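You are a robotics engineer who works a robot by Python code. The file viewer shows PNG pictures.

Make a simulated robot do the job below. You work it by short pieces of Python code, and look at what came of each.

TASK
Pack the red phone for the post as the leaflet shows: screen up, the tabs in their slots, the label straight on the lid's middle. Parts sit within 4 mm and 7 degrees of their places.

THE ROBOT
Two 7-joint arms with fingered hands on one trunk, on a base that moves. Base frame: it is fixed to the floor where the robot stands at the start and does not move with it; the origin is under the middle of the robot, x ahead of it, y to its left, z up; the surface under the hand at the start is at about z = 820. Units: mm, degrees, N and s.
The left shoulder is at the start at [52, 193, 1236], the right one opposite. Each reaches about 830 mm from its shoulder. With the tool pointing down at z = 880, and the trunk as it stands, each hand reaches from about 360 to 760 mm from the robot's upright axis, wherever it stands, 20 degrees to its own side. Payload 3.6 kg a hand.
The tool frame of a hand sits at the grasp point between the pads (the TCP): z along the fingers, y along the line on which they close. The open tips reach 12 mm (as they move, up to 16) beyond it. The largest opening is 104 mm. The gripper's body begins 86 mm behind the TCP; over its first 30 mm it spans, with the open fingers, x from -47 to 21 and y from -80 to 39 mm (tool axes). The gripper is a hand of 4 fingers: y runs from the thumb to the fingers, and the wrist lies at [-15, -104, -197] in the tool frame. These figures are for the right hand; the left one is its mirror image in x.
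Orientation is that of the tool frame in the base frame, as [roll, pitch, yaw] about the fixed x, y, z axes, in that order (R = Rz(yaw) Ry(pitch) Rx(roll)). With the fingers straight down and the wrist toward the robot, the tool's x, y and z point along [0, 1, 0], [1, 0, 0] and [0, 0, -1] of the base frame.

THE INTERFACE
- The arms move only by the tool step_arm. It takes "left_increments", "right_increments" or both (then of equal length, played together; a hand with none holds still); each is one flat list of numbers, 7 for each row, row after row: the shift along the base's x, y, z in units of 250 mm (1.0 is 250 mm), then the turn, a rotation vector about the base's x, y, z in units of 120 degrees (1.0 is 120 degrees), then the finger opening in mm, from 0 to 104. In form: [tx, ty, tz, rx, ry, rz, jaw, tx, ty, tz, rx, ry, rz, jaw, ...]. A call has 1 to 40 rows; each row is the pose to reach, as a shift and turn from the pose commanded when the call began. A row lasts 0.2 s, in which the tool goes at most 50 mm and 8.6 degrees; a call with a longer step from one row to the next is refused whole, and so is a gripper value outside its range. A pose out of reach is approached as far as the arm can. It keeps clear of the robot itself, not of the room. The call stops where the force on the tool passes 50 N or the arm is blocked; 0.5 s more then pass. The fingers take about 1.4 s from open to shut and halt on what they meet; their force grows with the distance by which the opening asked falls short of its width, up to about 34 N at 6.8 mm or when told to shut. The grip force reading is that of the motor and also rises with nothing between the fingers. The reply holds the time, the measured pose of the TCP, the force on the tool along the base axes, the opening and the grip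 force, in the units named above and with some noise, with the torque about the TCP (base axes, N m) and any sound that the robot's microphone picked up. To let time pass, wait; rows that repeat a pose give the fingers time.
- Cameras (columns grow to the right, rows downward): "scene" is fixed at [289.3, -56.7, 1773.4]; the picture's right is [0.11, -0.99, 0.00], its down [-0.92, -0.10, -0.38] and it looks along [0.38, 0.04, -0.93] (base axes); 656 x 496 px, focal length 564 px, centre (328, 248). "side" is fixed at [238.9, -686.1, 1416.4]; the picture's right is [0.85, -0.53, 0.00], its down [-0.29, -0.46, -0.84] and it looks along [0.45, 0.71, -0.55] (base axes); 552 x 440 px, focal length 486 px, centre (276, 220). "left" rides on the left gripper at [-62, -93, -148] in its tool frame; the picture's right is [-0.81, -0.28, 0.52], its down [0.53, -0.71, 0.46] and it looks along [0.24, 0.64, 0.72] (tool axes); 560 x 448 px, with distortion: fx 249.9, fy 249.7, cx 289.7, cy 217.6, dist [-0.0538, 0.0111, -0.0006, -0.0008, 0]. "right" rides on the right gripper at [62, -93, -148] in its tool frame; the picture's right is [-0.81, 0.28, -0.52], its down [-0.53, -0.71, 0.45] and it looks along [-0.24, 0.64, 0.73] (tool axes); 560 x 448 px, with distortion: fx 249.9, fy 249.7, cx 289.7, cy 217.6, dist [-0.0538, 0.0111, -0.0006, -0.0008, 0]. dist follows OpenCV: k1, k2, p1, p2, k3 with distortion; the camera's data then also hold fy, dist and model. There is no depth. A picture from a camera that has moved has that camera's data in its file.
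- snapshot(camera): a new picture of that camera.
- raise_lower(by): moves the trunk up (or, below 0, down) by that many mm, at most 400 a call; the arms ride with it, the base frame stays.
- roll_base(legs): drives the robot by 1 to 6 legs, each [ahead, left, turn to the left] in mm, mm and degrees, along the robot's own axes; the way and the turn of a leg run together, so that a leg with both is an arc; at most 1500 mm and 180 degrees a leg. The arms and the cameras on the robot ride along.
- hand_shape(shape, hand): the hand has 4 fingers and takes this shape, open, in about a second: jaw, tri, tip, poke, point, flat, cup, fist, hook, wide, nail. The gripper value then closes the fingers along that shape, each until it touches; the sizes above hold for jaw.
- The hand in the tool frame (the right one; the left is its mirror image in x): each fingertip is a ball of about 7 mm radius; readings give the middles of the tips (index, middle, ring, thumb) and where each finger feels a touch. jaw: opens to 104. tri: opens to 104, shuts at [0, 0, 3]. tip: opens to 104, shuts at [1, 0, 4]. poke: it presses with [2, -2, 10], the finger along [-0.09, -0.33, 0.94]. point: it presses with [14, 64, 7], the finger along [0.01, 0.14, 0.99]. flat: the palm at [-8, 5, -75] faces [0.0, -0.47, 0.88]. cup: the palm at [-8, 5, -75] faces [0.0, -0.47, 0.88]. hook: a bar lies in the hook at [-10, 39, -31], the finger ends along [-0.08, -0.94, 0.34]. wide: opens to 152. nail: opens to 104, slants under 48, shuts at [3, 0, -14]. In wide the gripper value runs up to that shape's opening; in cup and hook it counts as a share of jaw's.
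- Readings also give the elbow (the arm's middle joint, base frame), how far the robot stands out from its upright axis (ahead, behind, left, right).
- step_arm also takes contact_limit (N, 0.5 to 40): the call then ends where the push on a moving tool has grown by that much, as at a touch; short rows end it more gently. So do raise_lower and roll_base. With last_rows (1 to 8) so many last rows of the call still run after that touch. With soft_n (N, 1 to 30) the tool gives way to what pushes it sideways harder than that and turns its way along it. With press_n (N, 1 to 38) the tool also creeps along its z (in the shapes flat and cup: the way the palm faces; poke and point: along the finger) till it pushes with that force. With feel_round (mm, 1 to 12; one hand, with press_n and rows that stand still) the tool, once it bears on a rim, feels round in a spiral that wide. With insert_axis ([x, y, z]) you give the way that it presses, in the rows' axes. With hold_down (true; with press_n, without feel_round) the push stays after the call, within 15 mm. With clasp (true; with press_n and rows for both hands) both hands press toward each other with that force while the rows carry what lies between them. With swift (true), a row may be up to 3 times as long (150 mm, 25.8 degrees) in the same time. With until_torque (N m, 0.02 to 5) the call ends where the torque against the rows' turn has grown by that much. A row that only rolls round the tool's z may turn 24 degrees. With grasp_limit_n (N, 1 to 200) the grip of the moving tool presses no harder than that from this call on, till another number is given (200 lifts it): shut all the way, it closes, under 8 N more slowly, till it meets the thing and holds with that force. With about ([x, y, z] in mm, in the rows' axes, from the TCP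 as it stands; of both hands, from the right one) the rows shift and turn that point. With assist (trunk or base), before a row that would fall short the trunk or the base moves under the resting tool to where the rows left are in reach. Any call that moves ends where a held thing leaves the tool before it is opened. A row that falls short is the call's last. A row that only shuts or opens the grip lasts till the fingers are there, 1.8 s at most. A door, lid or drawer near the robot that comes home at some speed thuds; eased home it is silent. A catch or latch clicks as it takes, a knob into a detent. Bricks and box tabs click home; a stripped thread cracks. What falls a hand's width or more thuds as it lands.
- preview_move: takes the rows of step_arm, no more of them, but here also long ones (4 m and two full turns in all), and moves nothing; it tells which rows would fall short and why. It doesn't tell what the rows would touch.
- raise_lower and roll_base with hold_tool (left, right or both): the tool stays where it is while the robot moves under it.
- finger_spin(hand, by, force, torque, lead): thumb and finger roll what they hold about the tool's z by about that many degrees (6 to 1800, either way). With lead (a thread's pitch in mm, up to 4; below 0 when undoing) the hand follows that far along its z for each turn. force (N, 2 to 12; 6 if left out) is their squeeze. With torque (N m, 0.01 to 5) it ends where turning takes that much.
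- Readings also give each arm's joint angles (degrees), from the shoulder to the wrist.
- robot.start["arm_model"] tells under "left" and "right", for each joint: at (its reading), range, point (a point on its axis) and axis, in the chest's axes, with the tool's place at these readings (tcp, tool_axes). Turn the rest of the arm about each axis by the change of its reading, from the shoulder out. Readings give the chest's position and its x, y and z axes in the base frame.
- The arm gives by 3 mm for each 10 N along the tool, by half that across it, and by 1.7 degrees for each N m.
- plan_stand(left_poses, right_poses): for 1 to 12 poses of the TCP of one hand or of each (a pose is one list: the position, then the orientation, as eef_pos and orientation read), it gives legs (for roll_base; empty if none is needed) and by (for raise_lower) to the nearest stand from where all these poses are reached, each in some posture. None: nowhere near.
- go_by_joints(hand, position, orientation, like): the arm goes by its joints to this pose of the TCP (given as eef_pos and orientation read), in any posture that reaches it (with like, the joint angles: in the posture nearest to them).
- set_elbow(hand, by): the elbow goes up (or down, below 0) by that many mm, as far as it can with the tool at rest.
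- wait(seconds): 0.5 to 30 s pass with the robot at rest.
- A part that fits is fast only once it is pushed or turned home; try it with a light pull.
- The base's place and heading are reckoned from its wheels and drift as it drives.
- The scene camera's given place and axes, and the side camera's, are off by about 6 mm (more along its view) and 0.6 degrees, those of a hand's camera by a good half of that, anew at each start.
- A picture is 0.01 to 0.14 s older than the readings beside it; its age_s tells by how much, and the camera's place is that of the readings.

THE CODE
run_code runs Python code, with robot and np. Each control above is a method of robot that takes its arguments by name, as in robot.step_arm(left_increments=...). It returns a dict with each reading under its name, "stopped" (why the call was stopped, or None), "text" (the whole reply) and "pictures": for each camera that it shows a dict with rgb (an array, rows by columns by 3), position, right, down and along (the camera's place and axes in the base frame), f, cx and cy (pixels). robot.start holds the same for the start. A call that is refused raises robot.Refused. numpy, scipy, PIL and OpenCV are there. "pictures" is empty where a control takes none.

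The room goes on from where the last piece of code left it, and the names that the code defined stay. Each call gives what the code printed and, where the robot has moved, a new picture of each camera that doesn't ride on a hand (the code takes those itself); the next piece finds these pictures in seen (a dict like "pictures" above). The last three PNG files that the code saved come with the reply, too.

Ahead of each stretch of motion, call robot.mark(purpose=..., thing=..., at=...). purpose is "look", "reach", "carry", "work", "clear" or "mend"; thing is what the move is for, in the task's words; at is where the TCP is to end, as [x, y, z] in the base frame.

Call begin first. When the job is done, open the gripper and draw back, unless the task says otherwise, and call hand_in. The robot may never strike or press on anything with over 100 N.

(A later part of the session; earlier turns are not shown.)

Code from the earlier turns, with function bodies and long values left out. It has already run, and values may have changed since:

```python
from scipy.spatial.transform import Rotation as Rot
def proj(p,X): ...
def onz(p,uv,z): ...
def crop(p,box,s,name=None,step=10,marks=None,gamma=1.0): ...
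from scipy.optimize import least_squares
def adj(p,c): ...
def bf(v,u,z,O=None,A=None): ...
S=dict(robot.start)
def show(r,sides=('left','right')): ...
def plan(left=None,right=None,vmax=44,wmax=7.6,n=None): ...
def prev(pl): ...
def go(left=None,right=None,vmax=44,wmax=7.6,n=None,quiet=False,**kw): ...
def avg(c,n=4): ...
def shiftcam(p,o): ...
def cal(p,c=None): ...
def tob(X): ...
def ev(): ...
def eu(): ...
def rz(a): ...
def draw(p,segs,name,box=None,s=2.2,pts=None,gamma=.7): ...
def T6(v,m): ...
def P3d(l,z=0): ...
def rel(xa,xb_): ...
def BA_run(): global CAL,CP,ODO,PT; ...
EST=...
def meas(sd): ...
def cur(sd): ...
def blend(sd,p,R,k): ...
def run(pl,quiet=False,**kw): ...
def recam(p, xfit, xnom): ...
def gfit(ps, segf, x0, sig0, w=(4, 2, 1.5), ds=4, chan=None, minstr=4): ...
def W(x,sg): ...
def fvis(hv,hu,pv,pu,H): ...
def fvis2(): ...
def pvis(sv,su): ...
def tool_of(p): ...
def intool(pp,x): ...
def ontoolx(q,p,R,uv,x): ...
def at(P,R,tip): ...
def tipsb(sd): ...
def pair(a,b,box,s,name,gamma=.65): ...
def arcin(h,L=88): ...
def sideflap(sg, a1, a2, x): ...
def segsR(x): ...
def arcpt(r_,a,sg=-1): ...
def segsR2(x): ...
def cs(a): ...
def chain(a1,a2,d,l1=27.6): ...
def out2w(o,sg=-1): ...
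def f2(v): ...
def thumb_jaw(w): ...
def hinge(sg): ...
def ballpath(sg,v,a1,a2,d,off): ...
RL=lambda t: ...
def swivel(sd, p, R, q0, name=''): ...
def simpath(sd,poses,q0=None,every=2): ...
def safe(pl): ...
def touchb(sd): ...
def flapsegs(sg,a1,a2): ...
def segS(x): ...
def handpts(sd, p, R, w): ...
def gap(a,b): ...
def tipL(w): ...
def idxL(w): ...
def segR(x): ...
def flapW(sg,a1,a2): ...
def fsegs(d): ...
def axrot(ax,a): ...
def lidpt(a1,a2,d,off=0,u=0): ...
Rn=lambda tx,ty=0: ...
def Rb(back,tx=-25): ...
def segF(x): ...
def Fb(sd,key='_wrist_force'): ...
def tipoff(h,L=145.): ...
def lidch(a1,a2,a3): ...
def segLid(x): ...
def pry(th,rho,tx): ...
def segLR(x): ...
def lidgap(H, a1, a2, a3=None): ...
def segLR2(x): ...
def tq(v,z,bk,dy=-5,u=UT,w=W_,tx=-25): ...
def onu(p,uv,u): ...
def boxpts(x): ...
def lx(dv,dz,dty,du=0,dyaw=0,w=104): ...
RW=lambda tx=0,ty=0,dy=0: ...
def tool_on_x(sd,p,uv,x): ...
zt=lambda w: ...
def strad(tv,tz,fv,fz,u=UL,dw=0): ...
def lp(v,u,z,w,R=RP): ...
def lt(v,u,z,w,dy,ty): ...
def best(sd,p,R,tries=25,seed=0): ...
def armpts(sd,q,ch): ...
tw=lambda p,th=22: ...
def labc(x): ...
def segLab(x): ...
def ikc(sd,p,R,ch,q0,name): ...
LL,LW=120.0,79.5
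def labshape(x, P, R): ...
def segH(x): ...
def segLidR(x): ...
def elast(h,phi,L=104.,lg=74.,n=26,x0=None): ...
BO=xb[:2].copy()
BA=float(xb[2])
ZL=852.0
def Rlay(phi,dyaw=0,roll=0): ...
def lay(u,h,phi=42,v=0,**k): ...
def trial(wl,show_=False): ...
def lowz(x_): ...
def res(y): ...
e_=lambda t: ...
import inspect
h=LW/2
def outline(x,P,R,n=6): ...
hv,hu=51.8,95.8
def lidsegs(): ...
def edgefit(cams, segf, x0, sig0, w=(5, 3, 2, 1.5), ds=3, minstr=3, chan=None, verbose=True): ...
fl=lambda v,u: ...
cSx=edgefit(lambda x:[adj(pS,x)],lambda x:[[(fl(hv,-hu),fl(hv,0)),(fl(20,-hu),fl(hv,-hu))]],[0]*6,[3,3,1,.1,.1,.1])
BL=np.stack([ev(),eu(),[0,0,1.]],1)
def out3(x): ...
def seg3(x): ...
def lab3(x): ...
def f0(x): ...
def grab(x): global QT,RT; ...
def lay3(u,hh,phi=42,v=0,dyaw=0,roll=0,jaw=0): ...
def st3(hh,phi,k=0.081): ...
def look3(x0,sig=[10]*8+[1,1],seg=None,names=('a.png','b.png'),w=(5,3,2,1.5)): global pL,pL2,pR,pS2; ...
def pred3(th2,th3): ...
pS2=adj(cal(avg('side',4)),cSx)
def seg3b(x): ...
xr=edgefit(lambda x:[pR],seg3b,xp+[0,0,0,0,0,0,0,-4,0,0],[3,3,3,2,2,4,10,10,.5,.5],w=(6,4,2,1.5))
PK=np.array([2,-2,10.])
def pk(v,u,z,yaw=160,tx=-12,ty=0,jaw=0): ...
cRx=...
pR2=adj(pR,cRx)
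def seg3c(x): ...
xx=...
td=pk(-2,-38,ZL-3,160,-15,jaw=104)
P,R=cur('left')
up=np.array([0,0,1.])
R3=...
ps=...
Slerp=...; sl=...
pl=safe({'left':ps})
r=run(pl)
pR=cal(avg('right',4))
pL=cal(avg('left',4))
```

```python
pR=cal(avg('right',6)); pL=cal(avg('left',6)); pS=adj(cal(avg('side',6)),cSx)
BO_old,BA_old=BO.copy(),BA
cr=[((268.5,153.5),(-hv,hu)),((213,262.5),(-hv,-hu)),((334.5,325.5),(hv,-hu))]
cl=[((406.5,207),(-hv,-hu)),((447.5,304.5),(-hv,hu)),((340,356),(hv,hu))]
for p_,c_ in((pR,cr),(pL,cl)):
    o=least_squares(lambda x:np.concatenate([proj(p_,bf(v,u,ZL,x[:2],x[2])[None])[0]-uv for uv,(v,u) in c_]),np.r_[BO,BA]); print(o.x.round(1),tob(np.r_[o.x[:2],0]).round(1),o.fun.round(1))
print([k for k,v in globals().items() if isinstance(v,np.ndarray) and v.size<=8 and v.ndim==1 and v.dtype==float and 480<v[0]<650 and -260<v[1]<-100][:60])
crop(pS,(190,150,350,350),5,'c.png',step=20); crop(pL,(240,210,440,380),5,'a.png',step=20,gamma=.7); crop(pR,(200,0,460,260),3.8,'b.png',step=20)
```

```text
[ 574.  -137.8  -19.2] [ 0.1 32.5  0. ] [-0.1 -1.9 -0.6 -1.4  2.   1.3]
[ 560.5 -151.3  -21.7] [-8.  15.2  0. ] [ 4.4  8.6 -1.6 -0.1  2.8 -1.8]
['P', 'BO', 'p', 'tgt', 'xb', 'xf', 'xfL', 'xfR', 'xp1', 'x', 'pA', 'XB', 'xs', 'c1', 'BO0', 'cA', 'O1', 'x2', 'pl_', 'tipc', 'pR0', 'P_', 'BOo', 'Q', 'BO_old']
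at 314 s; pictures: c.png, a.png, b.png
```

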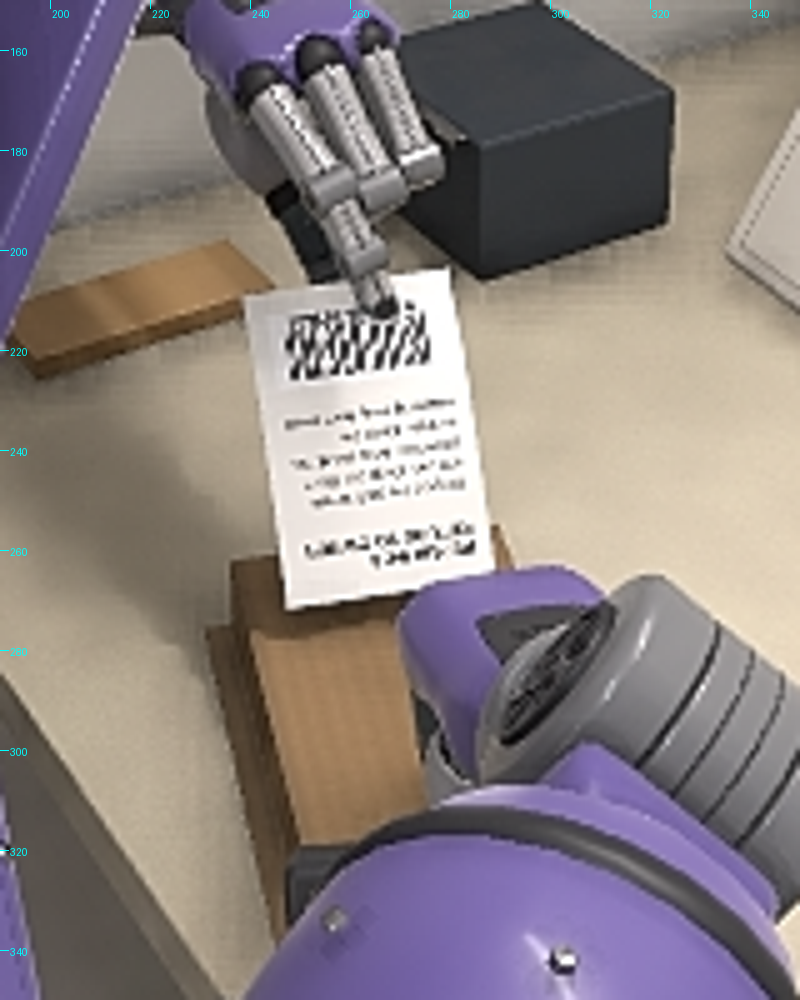

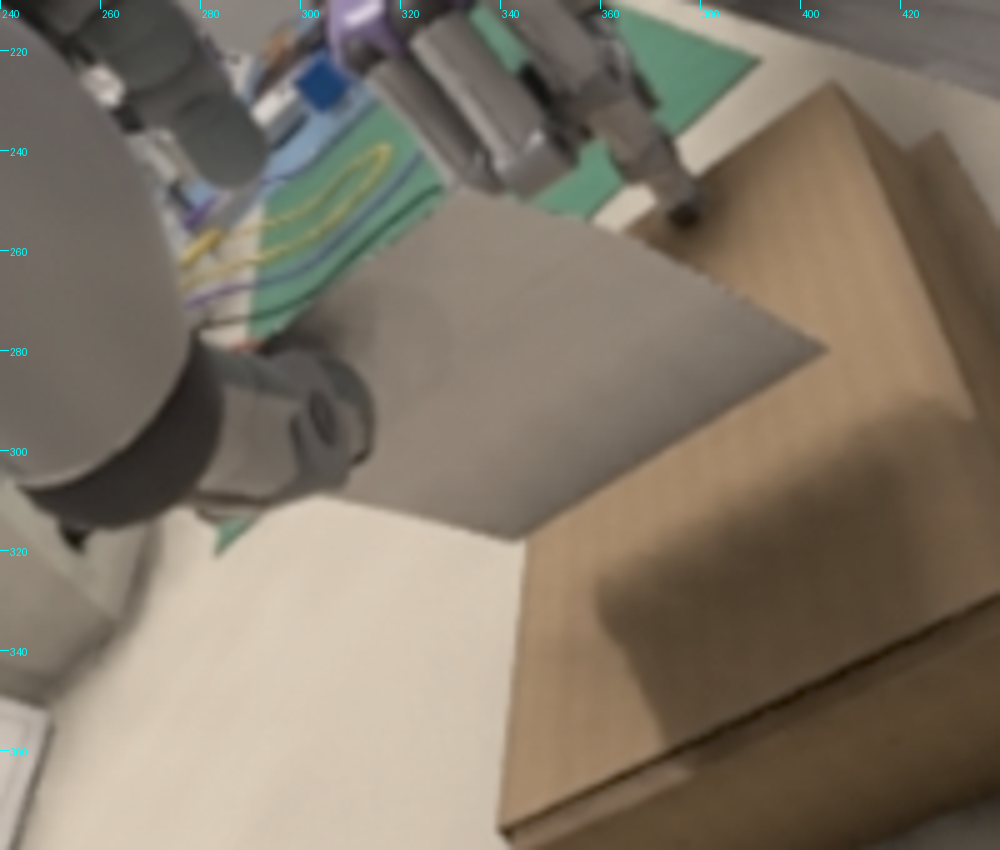

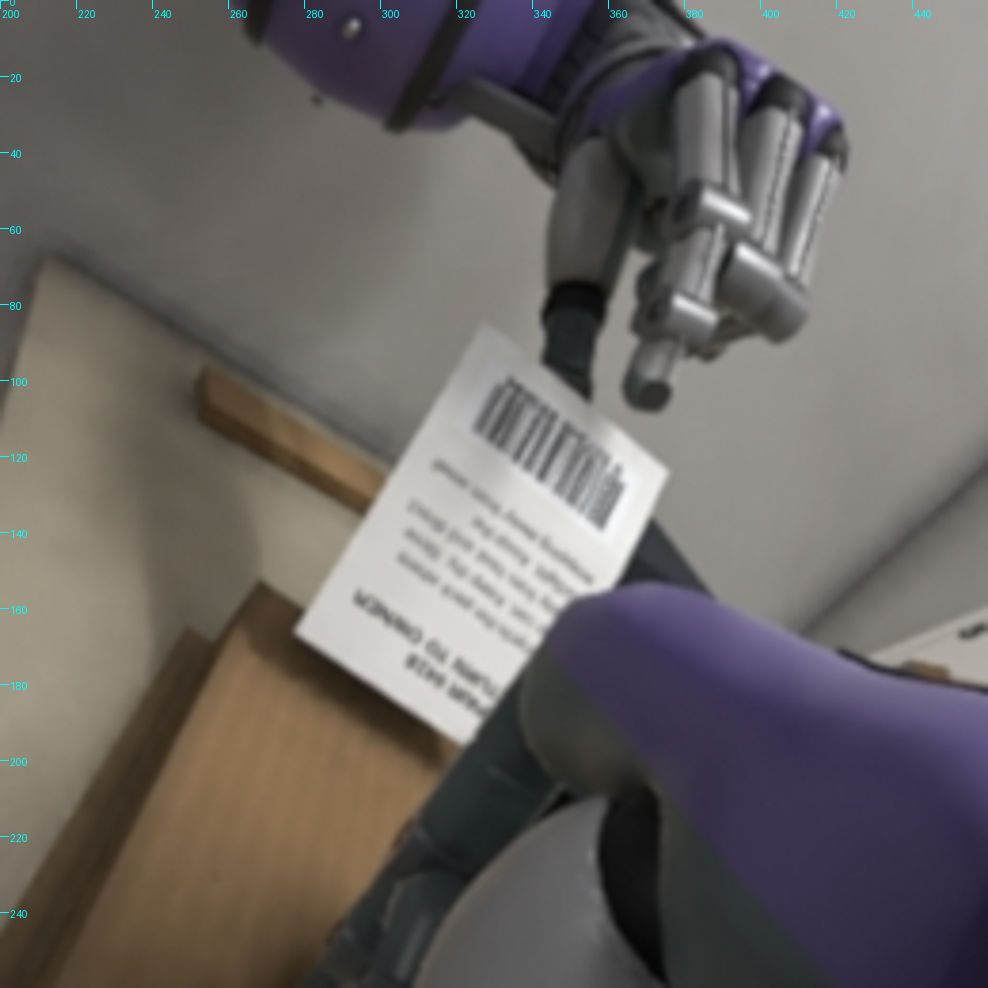

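```python
for k in('BO0','BOo','O1','XB','xb','xs','ODO'): print(k,np.round(globals()[k],1))
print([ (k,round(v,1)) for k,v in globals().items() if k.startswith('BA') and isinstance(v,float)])
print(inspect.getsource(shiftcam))
BO=np.array([574.,-137.8]); BA=-19.2
def segs_new(x):
    g=lambda v,u: bf(v,u,ZL,x[:2],x[2])
    return [[(g(-hv,-hu),g(-hv,hu)),(g(-hv,-hu),g(20,-hu)),(g(-hv,hu),g(-42,hu))],
            [(g(-hv,-hu),g(-hv,hu)),(g(-hv,hu),g(hv,hu)),(g(hv,20),g(hv,hu)),(g(-hv,-hu),g(0,-hu))]]
xx=edgefit(lambda x:[adj(pR,x[3:9]),adj(pL,x[9:15])],segs_new,np.r_[BO,BA,[0]*12],[10,10,5]+[.7,.7,.7,.15,.15,.15]+[1.5,1.5,1.5,.3,.3,.3],w=(6,4,2,1.5),minstr=2); print(xx.round(2))
BO=xx[:2].copy(); BA=float(xx[2]); BL=np.stack([ev(),eu(),[0,0,1.]],1); pR2=adj(pR,xx[3:9]); pL2=adj(pL,xx[9:15]); cLx=xx[9:15].copy()
cL=[((330,247),(0,-h)),((405.5,279.5),(LL,-h)),((342.5,318),(LL,h))]
cR=[((327,85),(0,-h)),((376,123.5),(0,h)),((277,166),(LL,-h))]
cS=[((238.6,209),(0,-h)),((279.6,203.5),(0,h)),((247,271.5),(LL,-h))]
def f0(x):
    f=lab3(x)
    return np.concatenate([proj(p,f(*st)[None])[0]-uv for p,c in((pL2,cL),(pR2,cR),(pS,cS)) for uv,st in c]+[[(x[6]-x[7]+2)/2,(x[5]-x[6]+8)/6,(x[8]-115.6)/.3,(x[9]-76.3)/.3]])
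o=least_squares(f0,[0,115,965,0,0,55,60,62,115.6,76.3]); x3=o.x; print(x3.round(1),o.fun.round(1))
draw(pL2,out3(x3)+lidsegs(),'a.png',box=(240,200,500,410),s=4); draw(pR2,out3(x3)+lidsegs(),'b.png',box=(160,60,420,350),s=3.6); draw(pS,out3(x3)+lidsegs(),'c.png',box=(200,180,340,350),s=5)
tipsb('left'); tipsb('right')
```

```text
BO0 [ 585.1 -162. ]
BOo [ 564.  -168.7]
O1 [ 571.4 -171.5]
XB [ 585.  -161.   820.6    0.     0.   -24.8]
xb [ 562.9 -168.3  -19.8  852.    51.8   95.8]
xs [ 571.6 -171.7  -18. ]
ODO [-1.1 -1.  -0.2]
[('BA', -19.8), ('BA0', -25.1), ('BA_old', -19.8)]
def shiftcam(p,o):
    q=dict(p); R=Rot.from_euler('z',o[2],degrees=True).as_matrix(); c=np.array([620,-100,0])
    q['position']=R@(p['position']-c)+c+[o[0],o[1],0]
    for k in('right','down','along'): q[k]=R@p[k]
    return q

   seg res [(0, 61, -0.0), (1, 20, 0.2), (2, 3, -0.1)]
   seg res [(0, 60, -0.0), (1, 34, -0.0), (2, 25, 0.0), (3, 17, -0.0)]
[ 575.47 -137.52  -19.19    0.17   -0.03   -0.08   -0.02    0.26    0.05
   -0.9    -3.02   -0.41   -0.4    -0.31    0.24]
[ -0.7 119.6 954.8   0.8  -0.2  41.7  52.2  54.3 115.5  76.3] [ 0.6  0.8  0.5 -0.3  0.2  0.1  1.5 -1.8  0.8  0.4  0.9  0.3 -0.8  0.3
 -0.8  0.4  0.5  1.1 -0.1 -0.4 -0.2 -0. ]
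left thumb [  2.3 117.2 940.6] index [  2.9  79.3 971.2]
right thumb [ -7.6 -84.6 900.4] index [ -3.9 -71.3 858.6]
at 314 s; pictures: a.png, b.png, c.png
```

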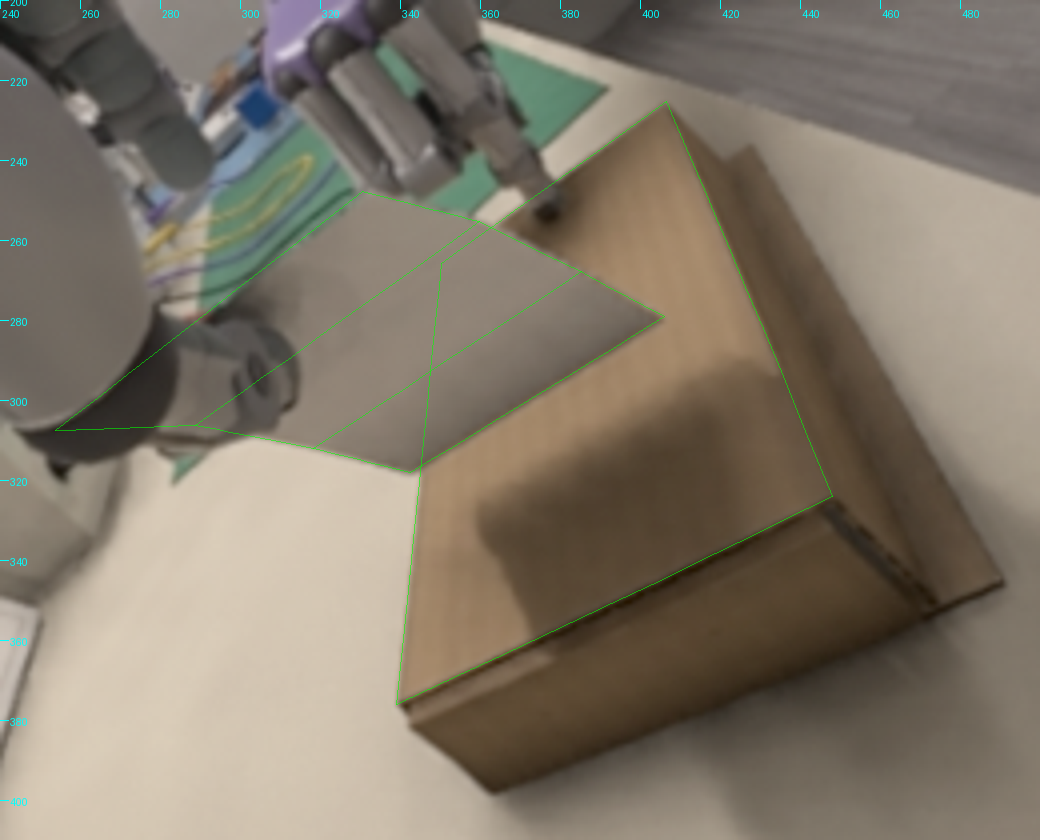

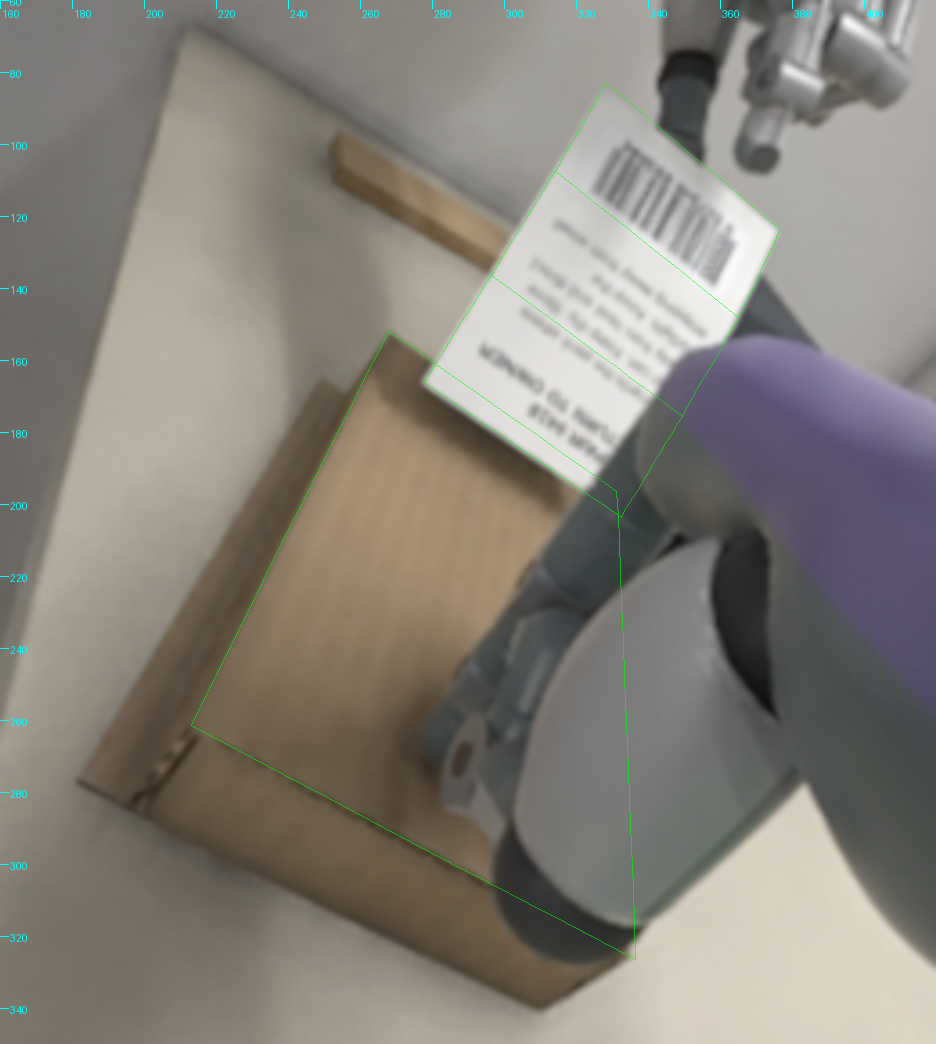

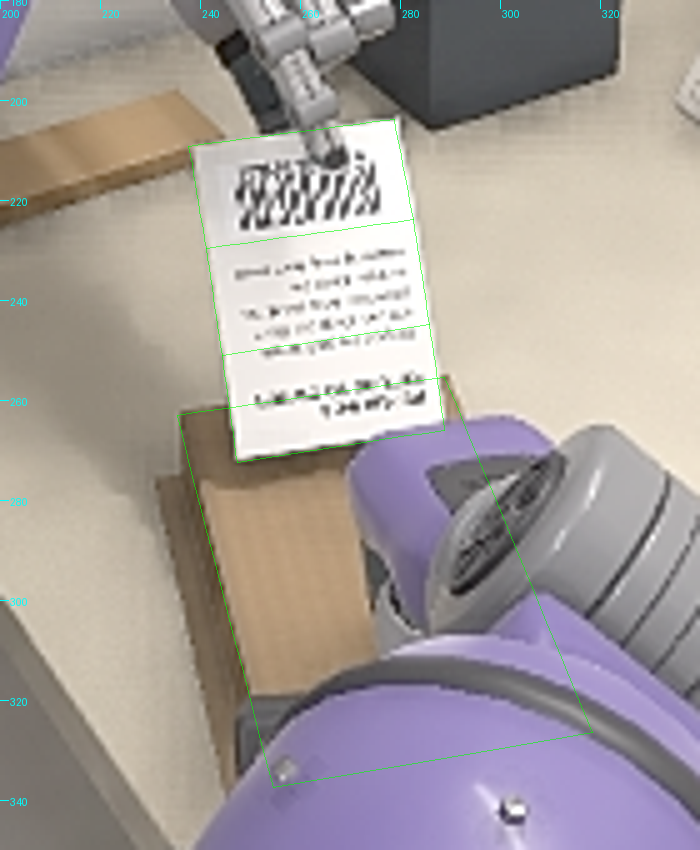

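```python
grab(x3); print(QT.round(1),Rot.from_matrix(RT).as_rotvec(degrees=True).round(1))
QT=QT+np.array([0,13.5,0])
EST['right']=meas('right')
th=lay3(2,88,phi=42,v=0.5,jaw=6)
Pl,Rl_=cur('left'); Pr,Rr=cur('right')
wl=[((Pl+th[0])/2+[0,0,8],th[1],18),th]
wr=[(Pr+[0,0,14],Rr,104),pk(52,-100,ZL+28,160,-22,jaw=104)]
pl=safe(plan(left=wl,right=wr,vmax=22,wmax=5)); prev(pl)
for a,b in zip(pl['left'],pl['right']): print(tob(a[0]).round(),round(a[2]),tob(b[0]+b[1]@PK).round())
o=simpath('right',pl['right'],every=3)
dn=plan(left=[th]+[lay3(u_,h_,jaw=6) for h_,u_ in((75,2.1),(60,17.4),(40,28.1),(20,32.9))],vmax=20)['left']; o=simpath('left',dn,every=3)
```

```text
[ -4.5 -15.3   8.2] [ -6.6 -13.3  -0.8]
left elbow y max 194 err 0.001 q end [ 59.   6. -50.  78. 109. -79. -88.]
rows {'left': 6, 'right': 6} every row is in reach
left fingertips at the last pose, as now bent (base frame): [[574.0, -152.0, 960.0], [589.0, -100.0, 981.0], [606.0, -94.0, 988.0], [586.0, -117.0, 929.0]]
right fingertips at the last pose, as now bent (base frame): [[590.0, -251.0, 884.0], [594.0, -275.0, 929.0], [607.0, -286.0, 935.0], [580.0, -267.0, 924.0]]
[  2.  88. 960.] 29 [ -4. -70. 861.]
[  3.  68. 961.] 23 [  4. -74. 874.]
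[  3.  48. 961.] 17 [ 19. -82. 878.]
[  3.  29. 957.] 12 [ 34. -90. 879.]
[  3.  14. 951.] 8 [ 46. -97. 880.]
[  3.   7. 948.] 6 [  52. -100.  880.]
    0 [-22.  34.  21. 135.  72. -52. -45.] 0.0 [ 266. -507. 1035.]
    3 [-23.  35.  29. 129.  90. -53. -57.] 0.0 [ 272. -517. 1045.]
    5 [-22.  36.  32. 125.  95. -54. -61.] 0.001 [ 277. -518. 1045.]
    0 [ 64.   9. -45.  69. 114. -87. -93.] 0.001 [ 357.  194. 1026.]
    3 [ 61.   7. -48.  76. 111. -81. -89.] 0.0 [ 350.  178. 1011.]
    6 [ 58.   5. -50.  74. 109. -80. -92.] 0.0 [ 344.  164. 1000.]
    9 [  59.    4.  -50.   63.  110.  -83. -101.] 0.0 [ 348.  161. 1002.]
    10 [  59.    4.  -50.   62.  110.  -84. -103.] 0.001 [ 349.  159. 1002.]
at 314 s; pictures: scene, side
```

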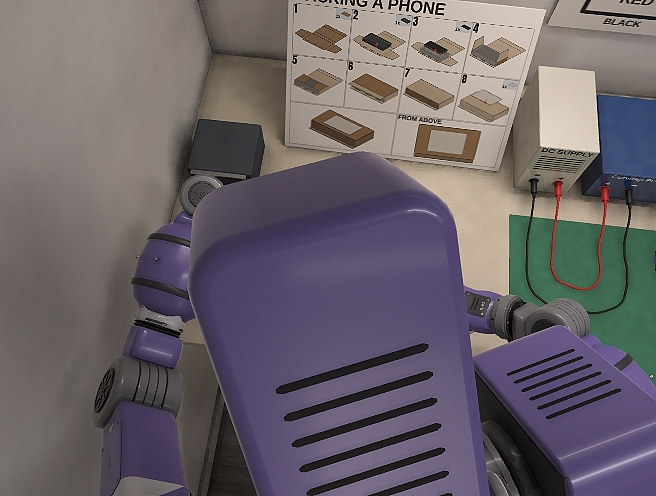

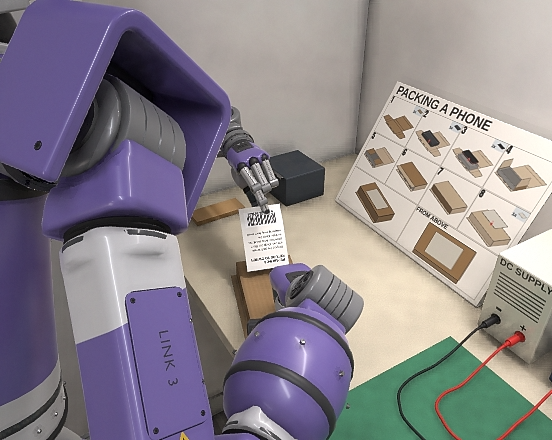

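```python
pl=plan(left=wl,right=wr,vmax=18,wmax=5); n_=len(pl['left']); js=[28,23,18,13,9,6]+[6]*10
pl['left']=[(p,R,js[i]) for i,(p,R,j) in enumerate(pl['left'])]; safe(pl)
robot.mark(purpose='mend',thing='label',at=[round(float(a)) for a in th[0]])
r=run(pl)
pR=cal(avg('right',6)); pL=cal(avg('left',6)); pS=adj(cal(avg('side',6)),cSx); pL2=adj(pL,cLx)
xp=pred3(53,55); print(xp.round(1))
draw(pL2,out3(xp)+lidsegs(),'a.png',box=(220,180,500,448),s=3.6); draw(pR,out3(xp)+lidsegs(),'b.png',box=(100,50,400,350),s=3.3); draw(pS,out3(xp)+lidsegs(),'c.png',box=(200,200,340,350),s=5)
```

```text
left elbow y max 195 err 0.0 q end [ 59.   5. -50.  78. 109. -79. -88.]
t 315.9 stopped None
  left [579.7, -133.5, 948.4] [137.9, -9.9, -10.4] F [0.0, 0.0, 0.3] M [0.01, -0.03, 0.02] w 17.0 9.8 
     q [59.3, 5.6, -50.6, 77.8, 109.1, -78.4, -88.2] elb [346.3, 167.1, 1002.0] tips [[-1.7, 4.8, 1.1], [7.8, -2.0, -59.2], [25.1, -3.5, -66.4], [-1.1, -7.1, -1.6]]
  right [591.1, -254.1, 887.2] [158.3, 0.1, 160.1] F [0.0, -0.8, -0.2] M [-0.01, 0.02, -0.02] w 0.1 0.1 
     q [-22.3, 35.8, 31.4, 124.2, 94.9, -54.5, -61.8] elb [274.0, -516.3, 1041.8] tips [[3.1, 1.4, 3.5], [-8.2, -4.1, -46.9], [-24.7, -7.1, -55.8], [5.7, -3.0, -40.9]]
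  > left_touch: [[-0.5, -0.2, -0.4], -, -, [-0.9, -0.4, -0.3]]
  > left joints allow a turn about the tool's z of: [110.0, -220.0]
  > right joints allow a turn about the tool's z of: [60.0, -180.0]
  > stops so far: 1
[  0.2  15.  953.4  -0.    0.1  42.   53.   55.  115.6  76.1]
at 316 s; pictures: scene, side, a.png, b.png, c.png
```

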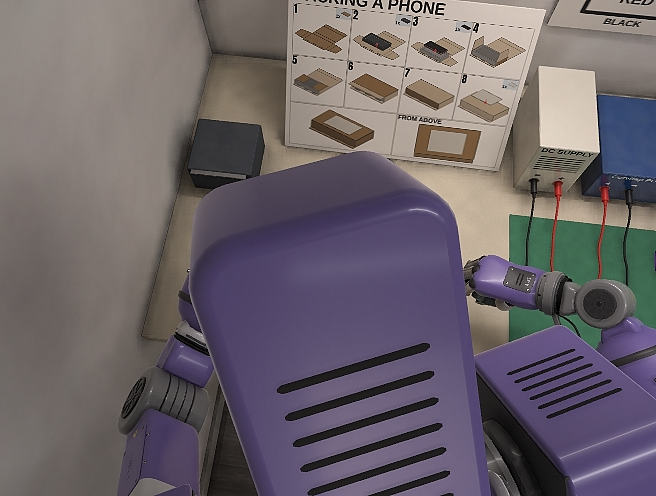

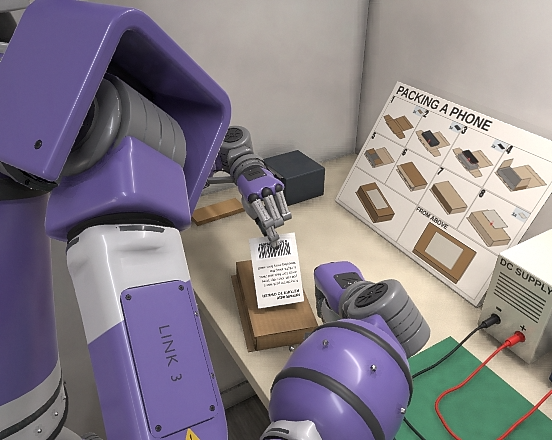

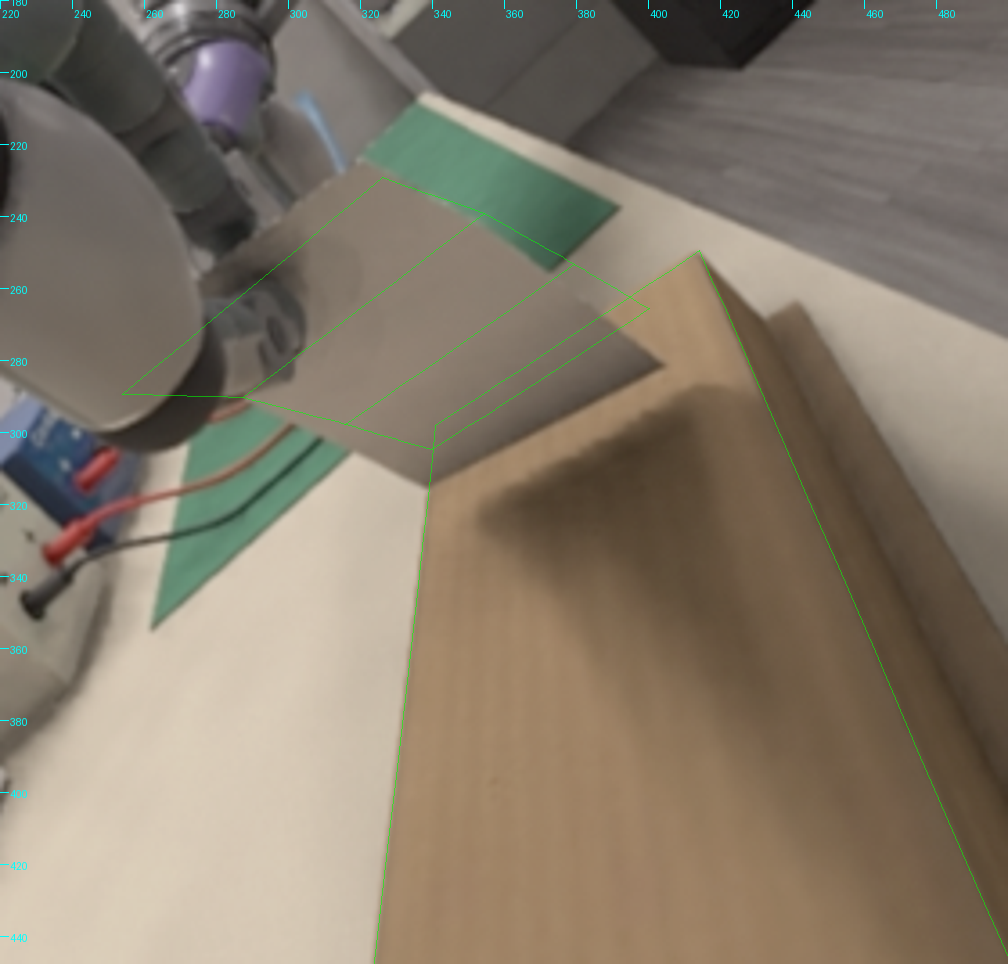

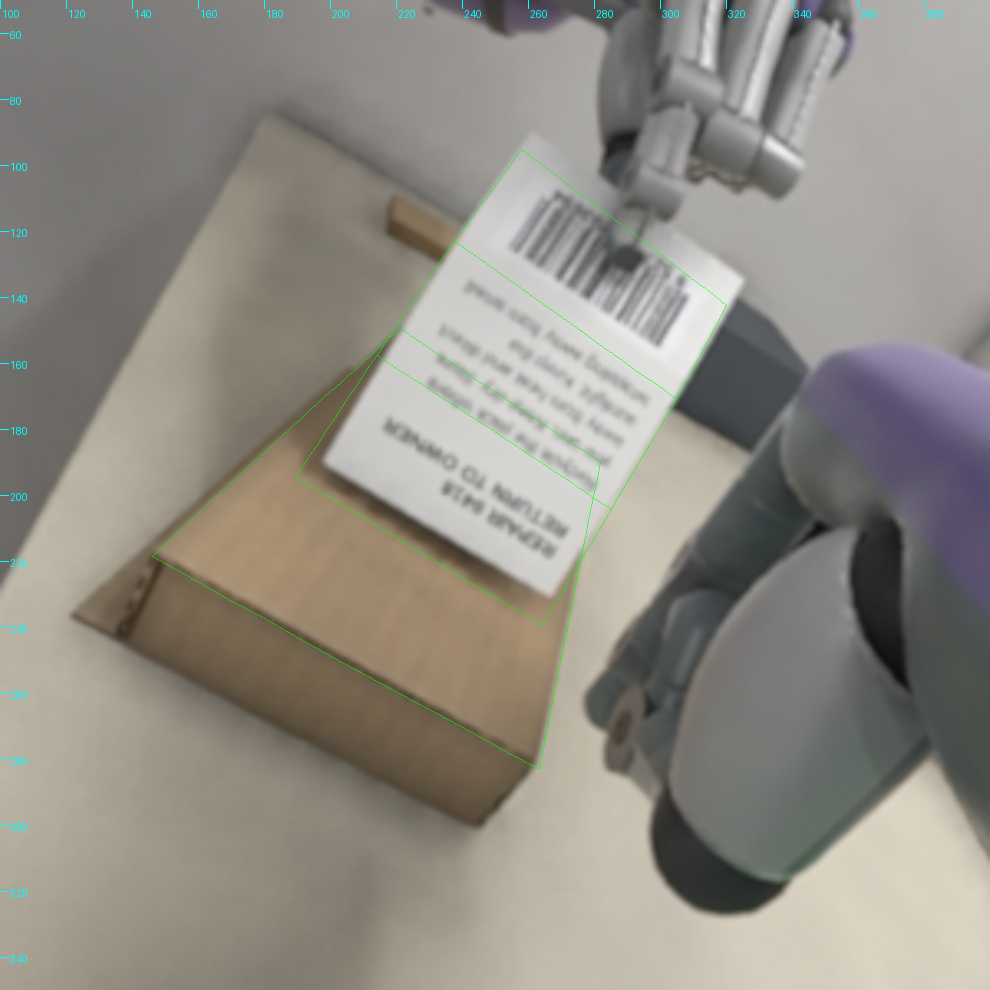

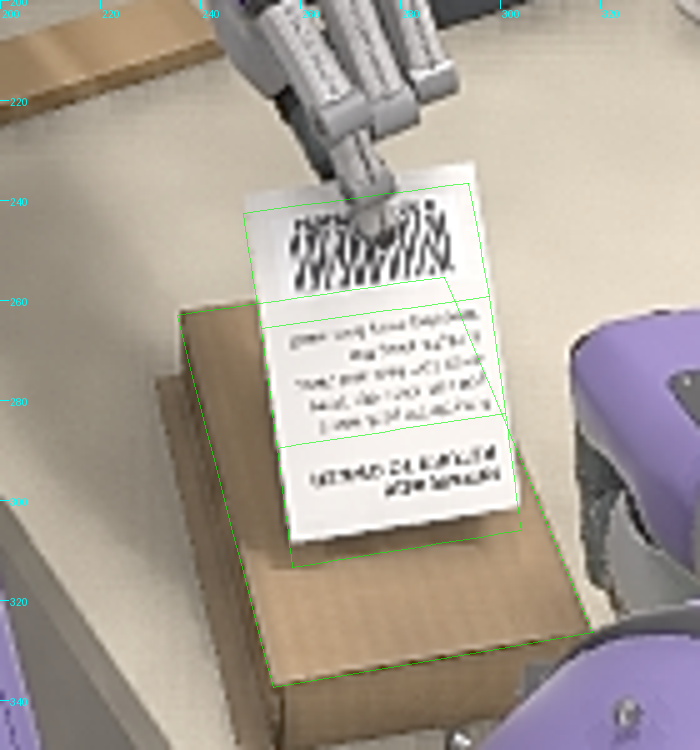

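```python
def fitlid(cR0=[0]*6):
    global pR2,pL2,pS2,cRx,cLx,cSx2
    cRx=edgefit(lambda x:[adj(pR,x)],lambda x:[[(fl(-hv,-hu),fl(-hv,20)),(fl(-hv,-hu),fl(hv,-hu)),(fl(hv,-hu),fl(hv,-20))]],cR0,[1.5,1.5,1.5,.2,.2,.2],w=(3,2,1.5),minstr=2); pR2=adj(pR,cRx)
    cLx=edgefit(lambda x:[adj(pL,x)],lambda x:[[(fl(hv,-40),fl(hv,20)),(fl(-hv,-hu),fl(-hv,40)),(fl(-hv,-hu),fl(-30,-hu))]],cLx,[1.5,1.5,1.5,.2,.2,.2],w=(3,2,1.5),minstr=2); pL2=adj(pL,cLx)
    cSx2=edgefit(lambda x:[adj(pS,x)],lambda x:[[(fl(-hv,-hu),fl(-hv,hu)),(fl(-hv,-hu),fl(hv,-hu)),(fl(hv,-hu),fl(hv,-10)),(fl(-hv,hu),fl(-28,hu))]],[0]*6,[2,2,3,.05,.05,.2],w=(3,2,1.5),minstr=2); pS2=adj(pS,cSx2)
    print(cRx.round(2),cLx.round(2),cSx2.round(2))
fitlid()
cL=[((320.5,223.5),(0,-h)),((404.5,281),(LL,-h)),((339,315),(LL,h))]
cR=[((261.5,90),(0,-h)),((326,134.5),(0,h)),((197.5,190),(LL,-h)),((267.5,231),(LL,h))]
cS=[((248.8,238.6),(0,-h)),((294.4,232.6),(0,h)),((258,308.4),(LL,-h)),((303.8,301.4),(LL,h))]
def f0(x):
    f=lab3(x)
    return np.concatenate([proj(p,f(*st)[None])[0]-uv for p,c in((pL2,cL),(pR2,cR),(pS2,cS)) for uv,st in c]+[[(x[6]-x[7]+2)/2,(x[5]-x[6]+8)/6,(x[8]-115.6)/.3,(x[9]-76.3)/.3]])
o=least_squares(f0,xp); x3=o.x; print(x3.round(1),o.fun.round(1))
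def seg3d(x):
    f=lab3(x); e=lambda t,a,b:(f(a,t),f(b,t))
    return [[e(-h,0,40),e(-h,40,80),e(-h,80,120),e(h,60,80),e(h,80,120),(f(120,-h),f(120,h)),(f(0,-h),f(0,-h+15))],
            [e(-h,0,40),e(-h,40,80),e(-h,80,120),e(h,0,40),e(h,40,80),e(h,80,120),(f(120,-h),f(120,h)),(f(0,h-15),f(0,h)),(f(0,-h),f(0,-h+20))],
            [e(-h,0,40),e(-h,40,80),e(-h,80,120),e(h,0,40),e(h,40,80),e(h,80,120),(f(120,-h),f(120,h)),(f(0,-h),f(0,-h+15)),(f(0,h-20),f(0,h))]]
x3=edgefit(lambda x:[pL2,pR2,pS2],seg3d,x3,[10]*8+[.2,.2],w=(3,2,1.5)); print(x3.round(1))
f=lab3(x3)
for st in[(0,-h),(0,h),(120,-h),(120,h)]: print(st,tob(f(*st)).round(1))
tipsb('left')
draw(pL2,out3(x3)+lidsegs(),'a.png',box=(240,190,480,400),s=4); draw(pR2,out3(x3)+lidsegs(),'b.png',box=(110,70,350,310),s=4); draw(pS2,out3(x3)+lidsegs(),'c.png',box=(220,220,330,350),s=7)
```

```text
seg res [(0, 30, 0.0), (1, 34, 0.0), (2, 25, -0.0)]
   seg res [(0, 19, -0.0), (1, 42, -0.0), (2, 7, 0.0)]
   seg res [(0, 60, -0.1), (1, 33, -0.0), (2, 25, -0.0), (3, 7, 0.1)]
[-0.06 -4.25 -1.94 -1.45  0.03 -0.26] [-0.62 -2.73 -0.3  -0.4  -0.28  0.23] [-0.72  0.75 -0.63 -0.02 -0.01 -0.16]
[  0.2  14.5 960.1  -2.7  -2.7  50.4  62.7  65.  115.5  76.3] [-0.4  0.9  0.3 -0.2 -0.7  0.2 -0.2 -1.6  0.  -0.3 -0.5  0.7 -0.5  0.8
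  0.   0.5  0.2 -0.1  0.2 -0.3 -0.3 -0.6 -0.2 -0.7 -0.3 -0.1]
   seg res [(0, 8, 0.4), (1, 10, 0.2), (2, 12, -0.1), (3, 6, -0.3), (4, 11, 0.1), (5, 25, 0.0), (6, 3, -0.4)]
   seg res [(0, 12, 0.5), (1, 12, 0.2), (2, 12, -0.0), (3, 12, 0.0), (4, 12, -0.2), (5, 12, -0.2), (6, 25, 0.4), (7, 4, -0.8), (8, 3, -1.6)]
   seg res [(0, 12, -0.1), (1, 12, -0.2), (2, 12, -0.0), (3, 12, -0.1), (4, 12, 0.2), (5, 12, 0.6), (6, 25, -0.8), (7, 4, 0.3), (8, 6, 0.2)]
[  0.2  13.8 960.5  -2.7  -2.6  50.8  65.6  64.3 115.4  76.2]
(0, -39.75) [-37.8  15.6 958.7]
(0, 39.75) [ 38.2  12.  962.2]
(120, -39.75) [-35.9 -41.5 859.4]
(120, 39.75) [ 40.1 -45.  862.9]
left thumb [  1.2  11.4 944.7] index [  1.3   0.6 950.5]
at 316 s; pictures: a.png, b.png, c.png
```

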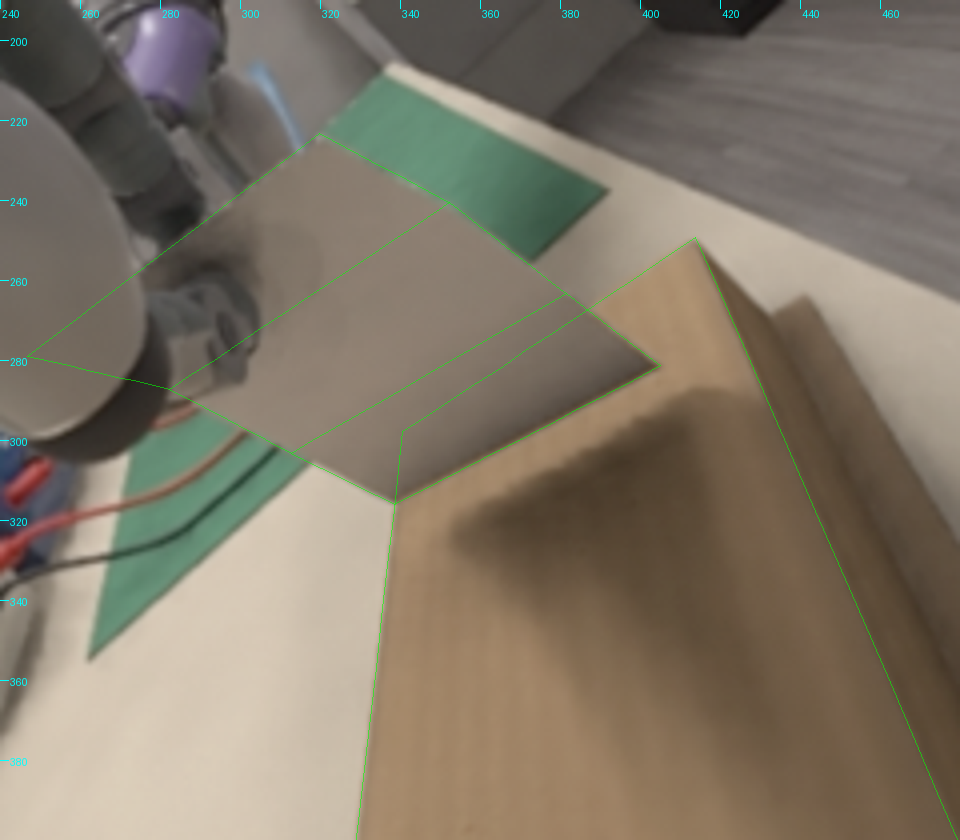

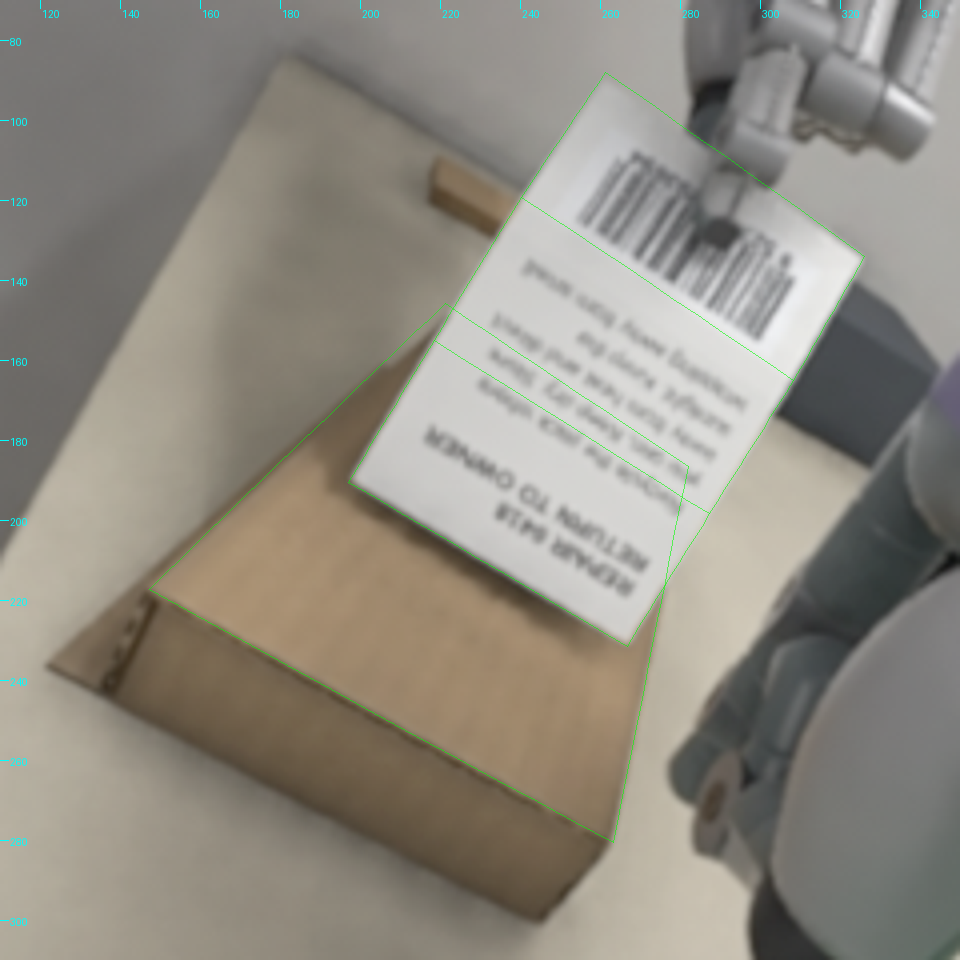

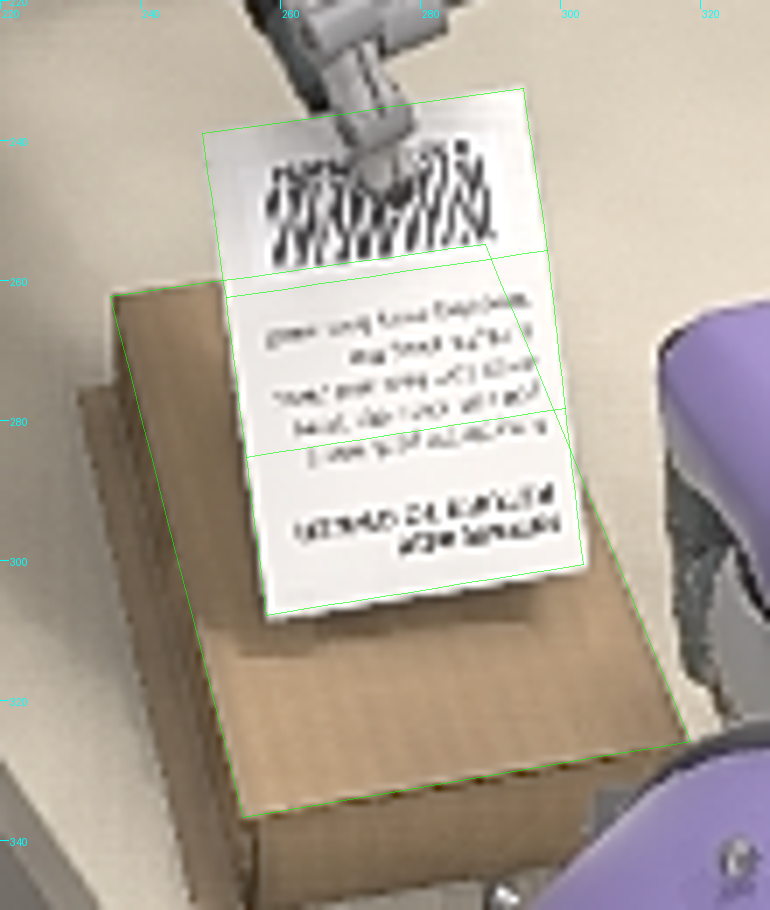

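```python
grab(x3); print(QT.round(1),Rot.from_matrix(RT).as_rotvec(degrees=True).round(1))
t1=lay3(-3,83.5,phi=42,v=0.3,jaw=6)
pl=safe(plan(left=[t1],vmax=9,wmax=3))
for p_ in pl['left']: print(tob(p_[0]+p_[1]@QT).round(1),end=' ')
robot.mark(purpose='carry',thing='label',at=[round(float(a)) for a in t1[0]])
r=run(pl)
pR=cal(avg('right',6)); pL=cal(avg('left',6)); pS=adj(cal(avg('side',6)),cSx); fitlid()
xp=pred3(58,58); print(xp.round(1))
x3=edgefit(lambda x:[pL2,pR2,pS2],seg3d,xp,[10]*8+[.2,.2],w=(5,3,2,1.5)); print(x3.round(1))
f=lab3(x3)
for st in[(0,-h),(0,h),(120,-h),(120,h)]: print(st,tob(f(*st)).round(1))
draw(pL2,out3(x3)+lidsegs(),'a.png',box=(240,190,480,400),s=4); draw(pR2,out3(x3)+lidsegs(),'b.png',box=(110,70,350,310),s=4); draw(pS2,out3(x3)+lidsegs(),'c.png',box=(220,220,330,350),s=7)
```

```text
[-3.3  0.8  3.8] [  1.6 -12.9   3.9]
left elbow y max 166 err 0.001 q end [ 55.   4. -48.  73. 114. -79. -91.]
[  0.5   1.7 943.9] [  0.4   0.3 941.4] [  0.4  -1.1 939. ] [  0.3  -2.5 936.5] [  0.3  -3.  935.5] t 317.4 stopped None
  left [578.8, -136.6, 935.5] [129.8, -5.7, -6.8] F [0.6, 0.1, -0.3] M [-0.04, -0.04, -0.01] w 7.2 8.9 
     q [55.3, 4.0, -47.9, 72.3, 113.5, -79.0, -91.3] elb [335.0, 157.6, 992.8] tips [[-2.8, 4.3, 1.7], [7.8, -2.0, -59.2], [25.1, -3.5, -66.4], [-1.4, -7.0, 0.8]]
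  > left_touch: [[-1.5, 0.5, 2.0], -, -, [-1.6, -1.2, 1.9]]
  > left joints allow a turn about the tool's z of: [100.0, -60.0]
  > stops so far: 1
   seg res [(0, 38, -0.0), (1, 34, 0.0), (2, 23, -0.0)]
   seg res [(0, 19, 0.0), (1, 43, -0.1), (2, 6, 0.1)]
   seg res [(0, 60, -0.0), (1, 33, -0.0), (2, 25, -0.0), (3, 7, 0.1)]
[-0.23 -4.3  -1.67 -1.47  0.08 -0.28] [-1.66 -1.62 -0.39 -0.43 -0.16  0.33] [-0.75  0.68 -0.87 -0.02 -0.   -0.17]
[  0.5  12.2 946.3   0.1  -0.2  42.1  58.   58.  115.6  76.1]
   seg res [(0, 8, 0.9), (1, 9, 0.2), (2, 12, 0.0), (3, 2, -0.7), (4, 9, 0.8), (5, 17, 0.2), (6, 4, -0.5)]
   seg res [(0, 12, 0.4), (1, 12, 0.2), (2, 12, 0.0), (3, 12, 0.1), (4, 12, -0.1), (5, 12, 0.5), (6, 25, -0.0), (7, 4, -0.6), (8, 6, -1.5)]
   seg res [(0, 12, -0.2), (1, 12, -0.3), (2, 12, -0.2), (3, 12, -0.1), (4, 12, -0.2), (5, 12, 0.1), (6, 25, 0.2), (7, 4, 0.2), (8, 6, 0.3)]
[  0.9   9.4 946.3  -0.   -1.6  47.   56.6  62.7 115.4  76.5]
(0, -39.75) [-37.3   9.5 945.2]
(0, 39.75) [ 39.1   9.4 947.4]
(120, -39.75) [-34.7 -55.6 850.9]
(120, 39.75) [ 41.7 -55.6 853. ]
at 317 s; pictures: scene, side, a.png, b.png, c.png
```

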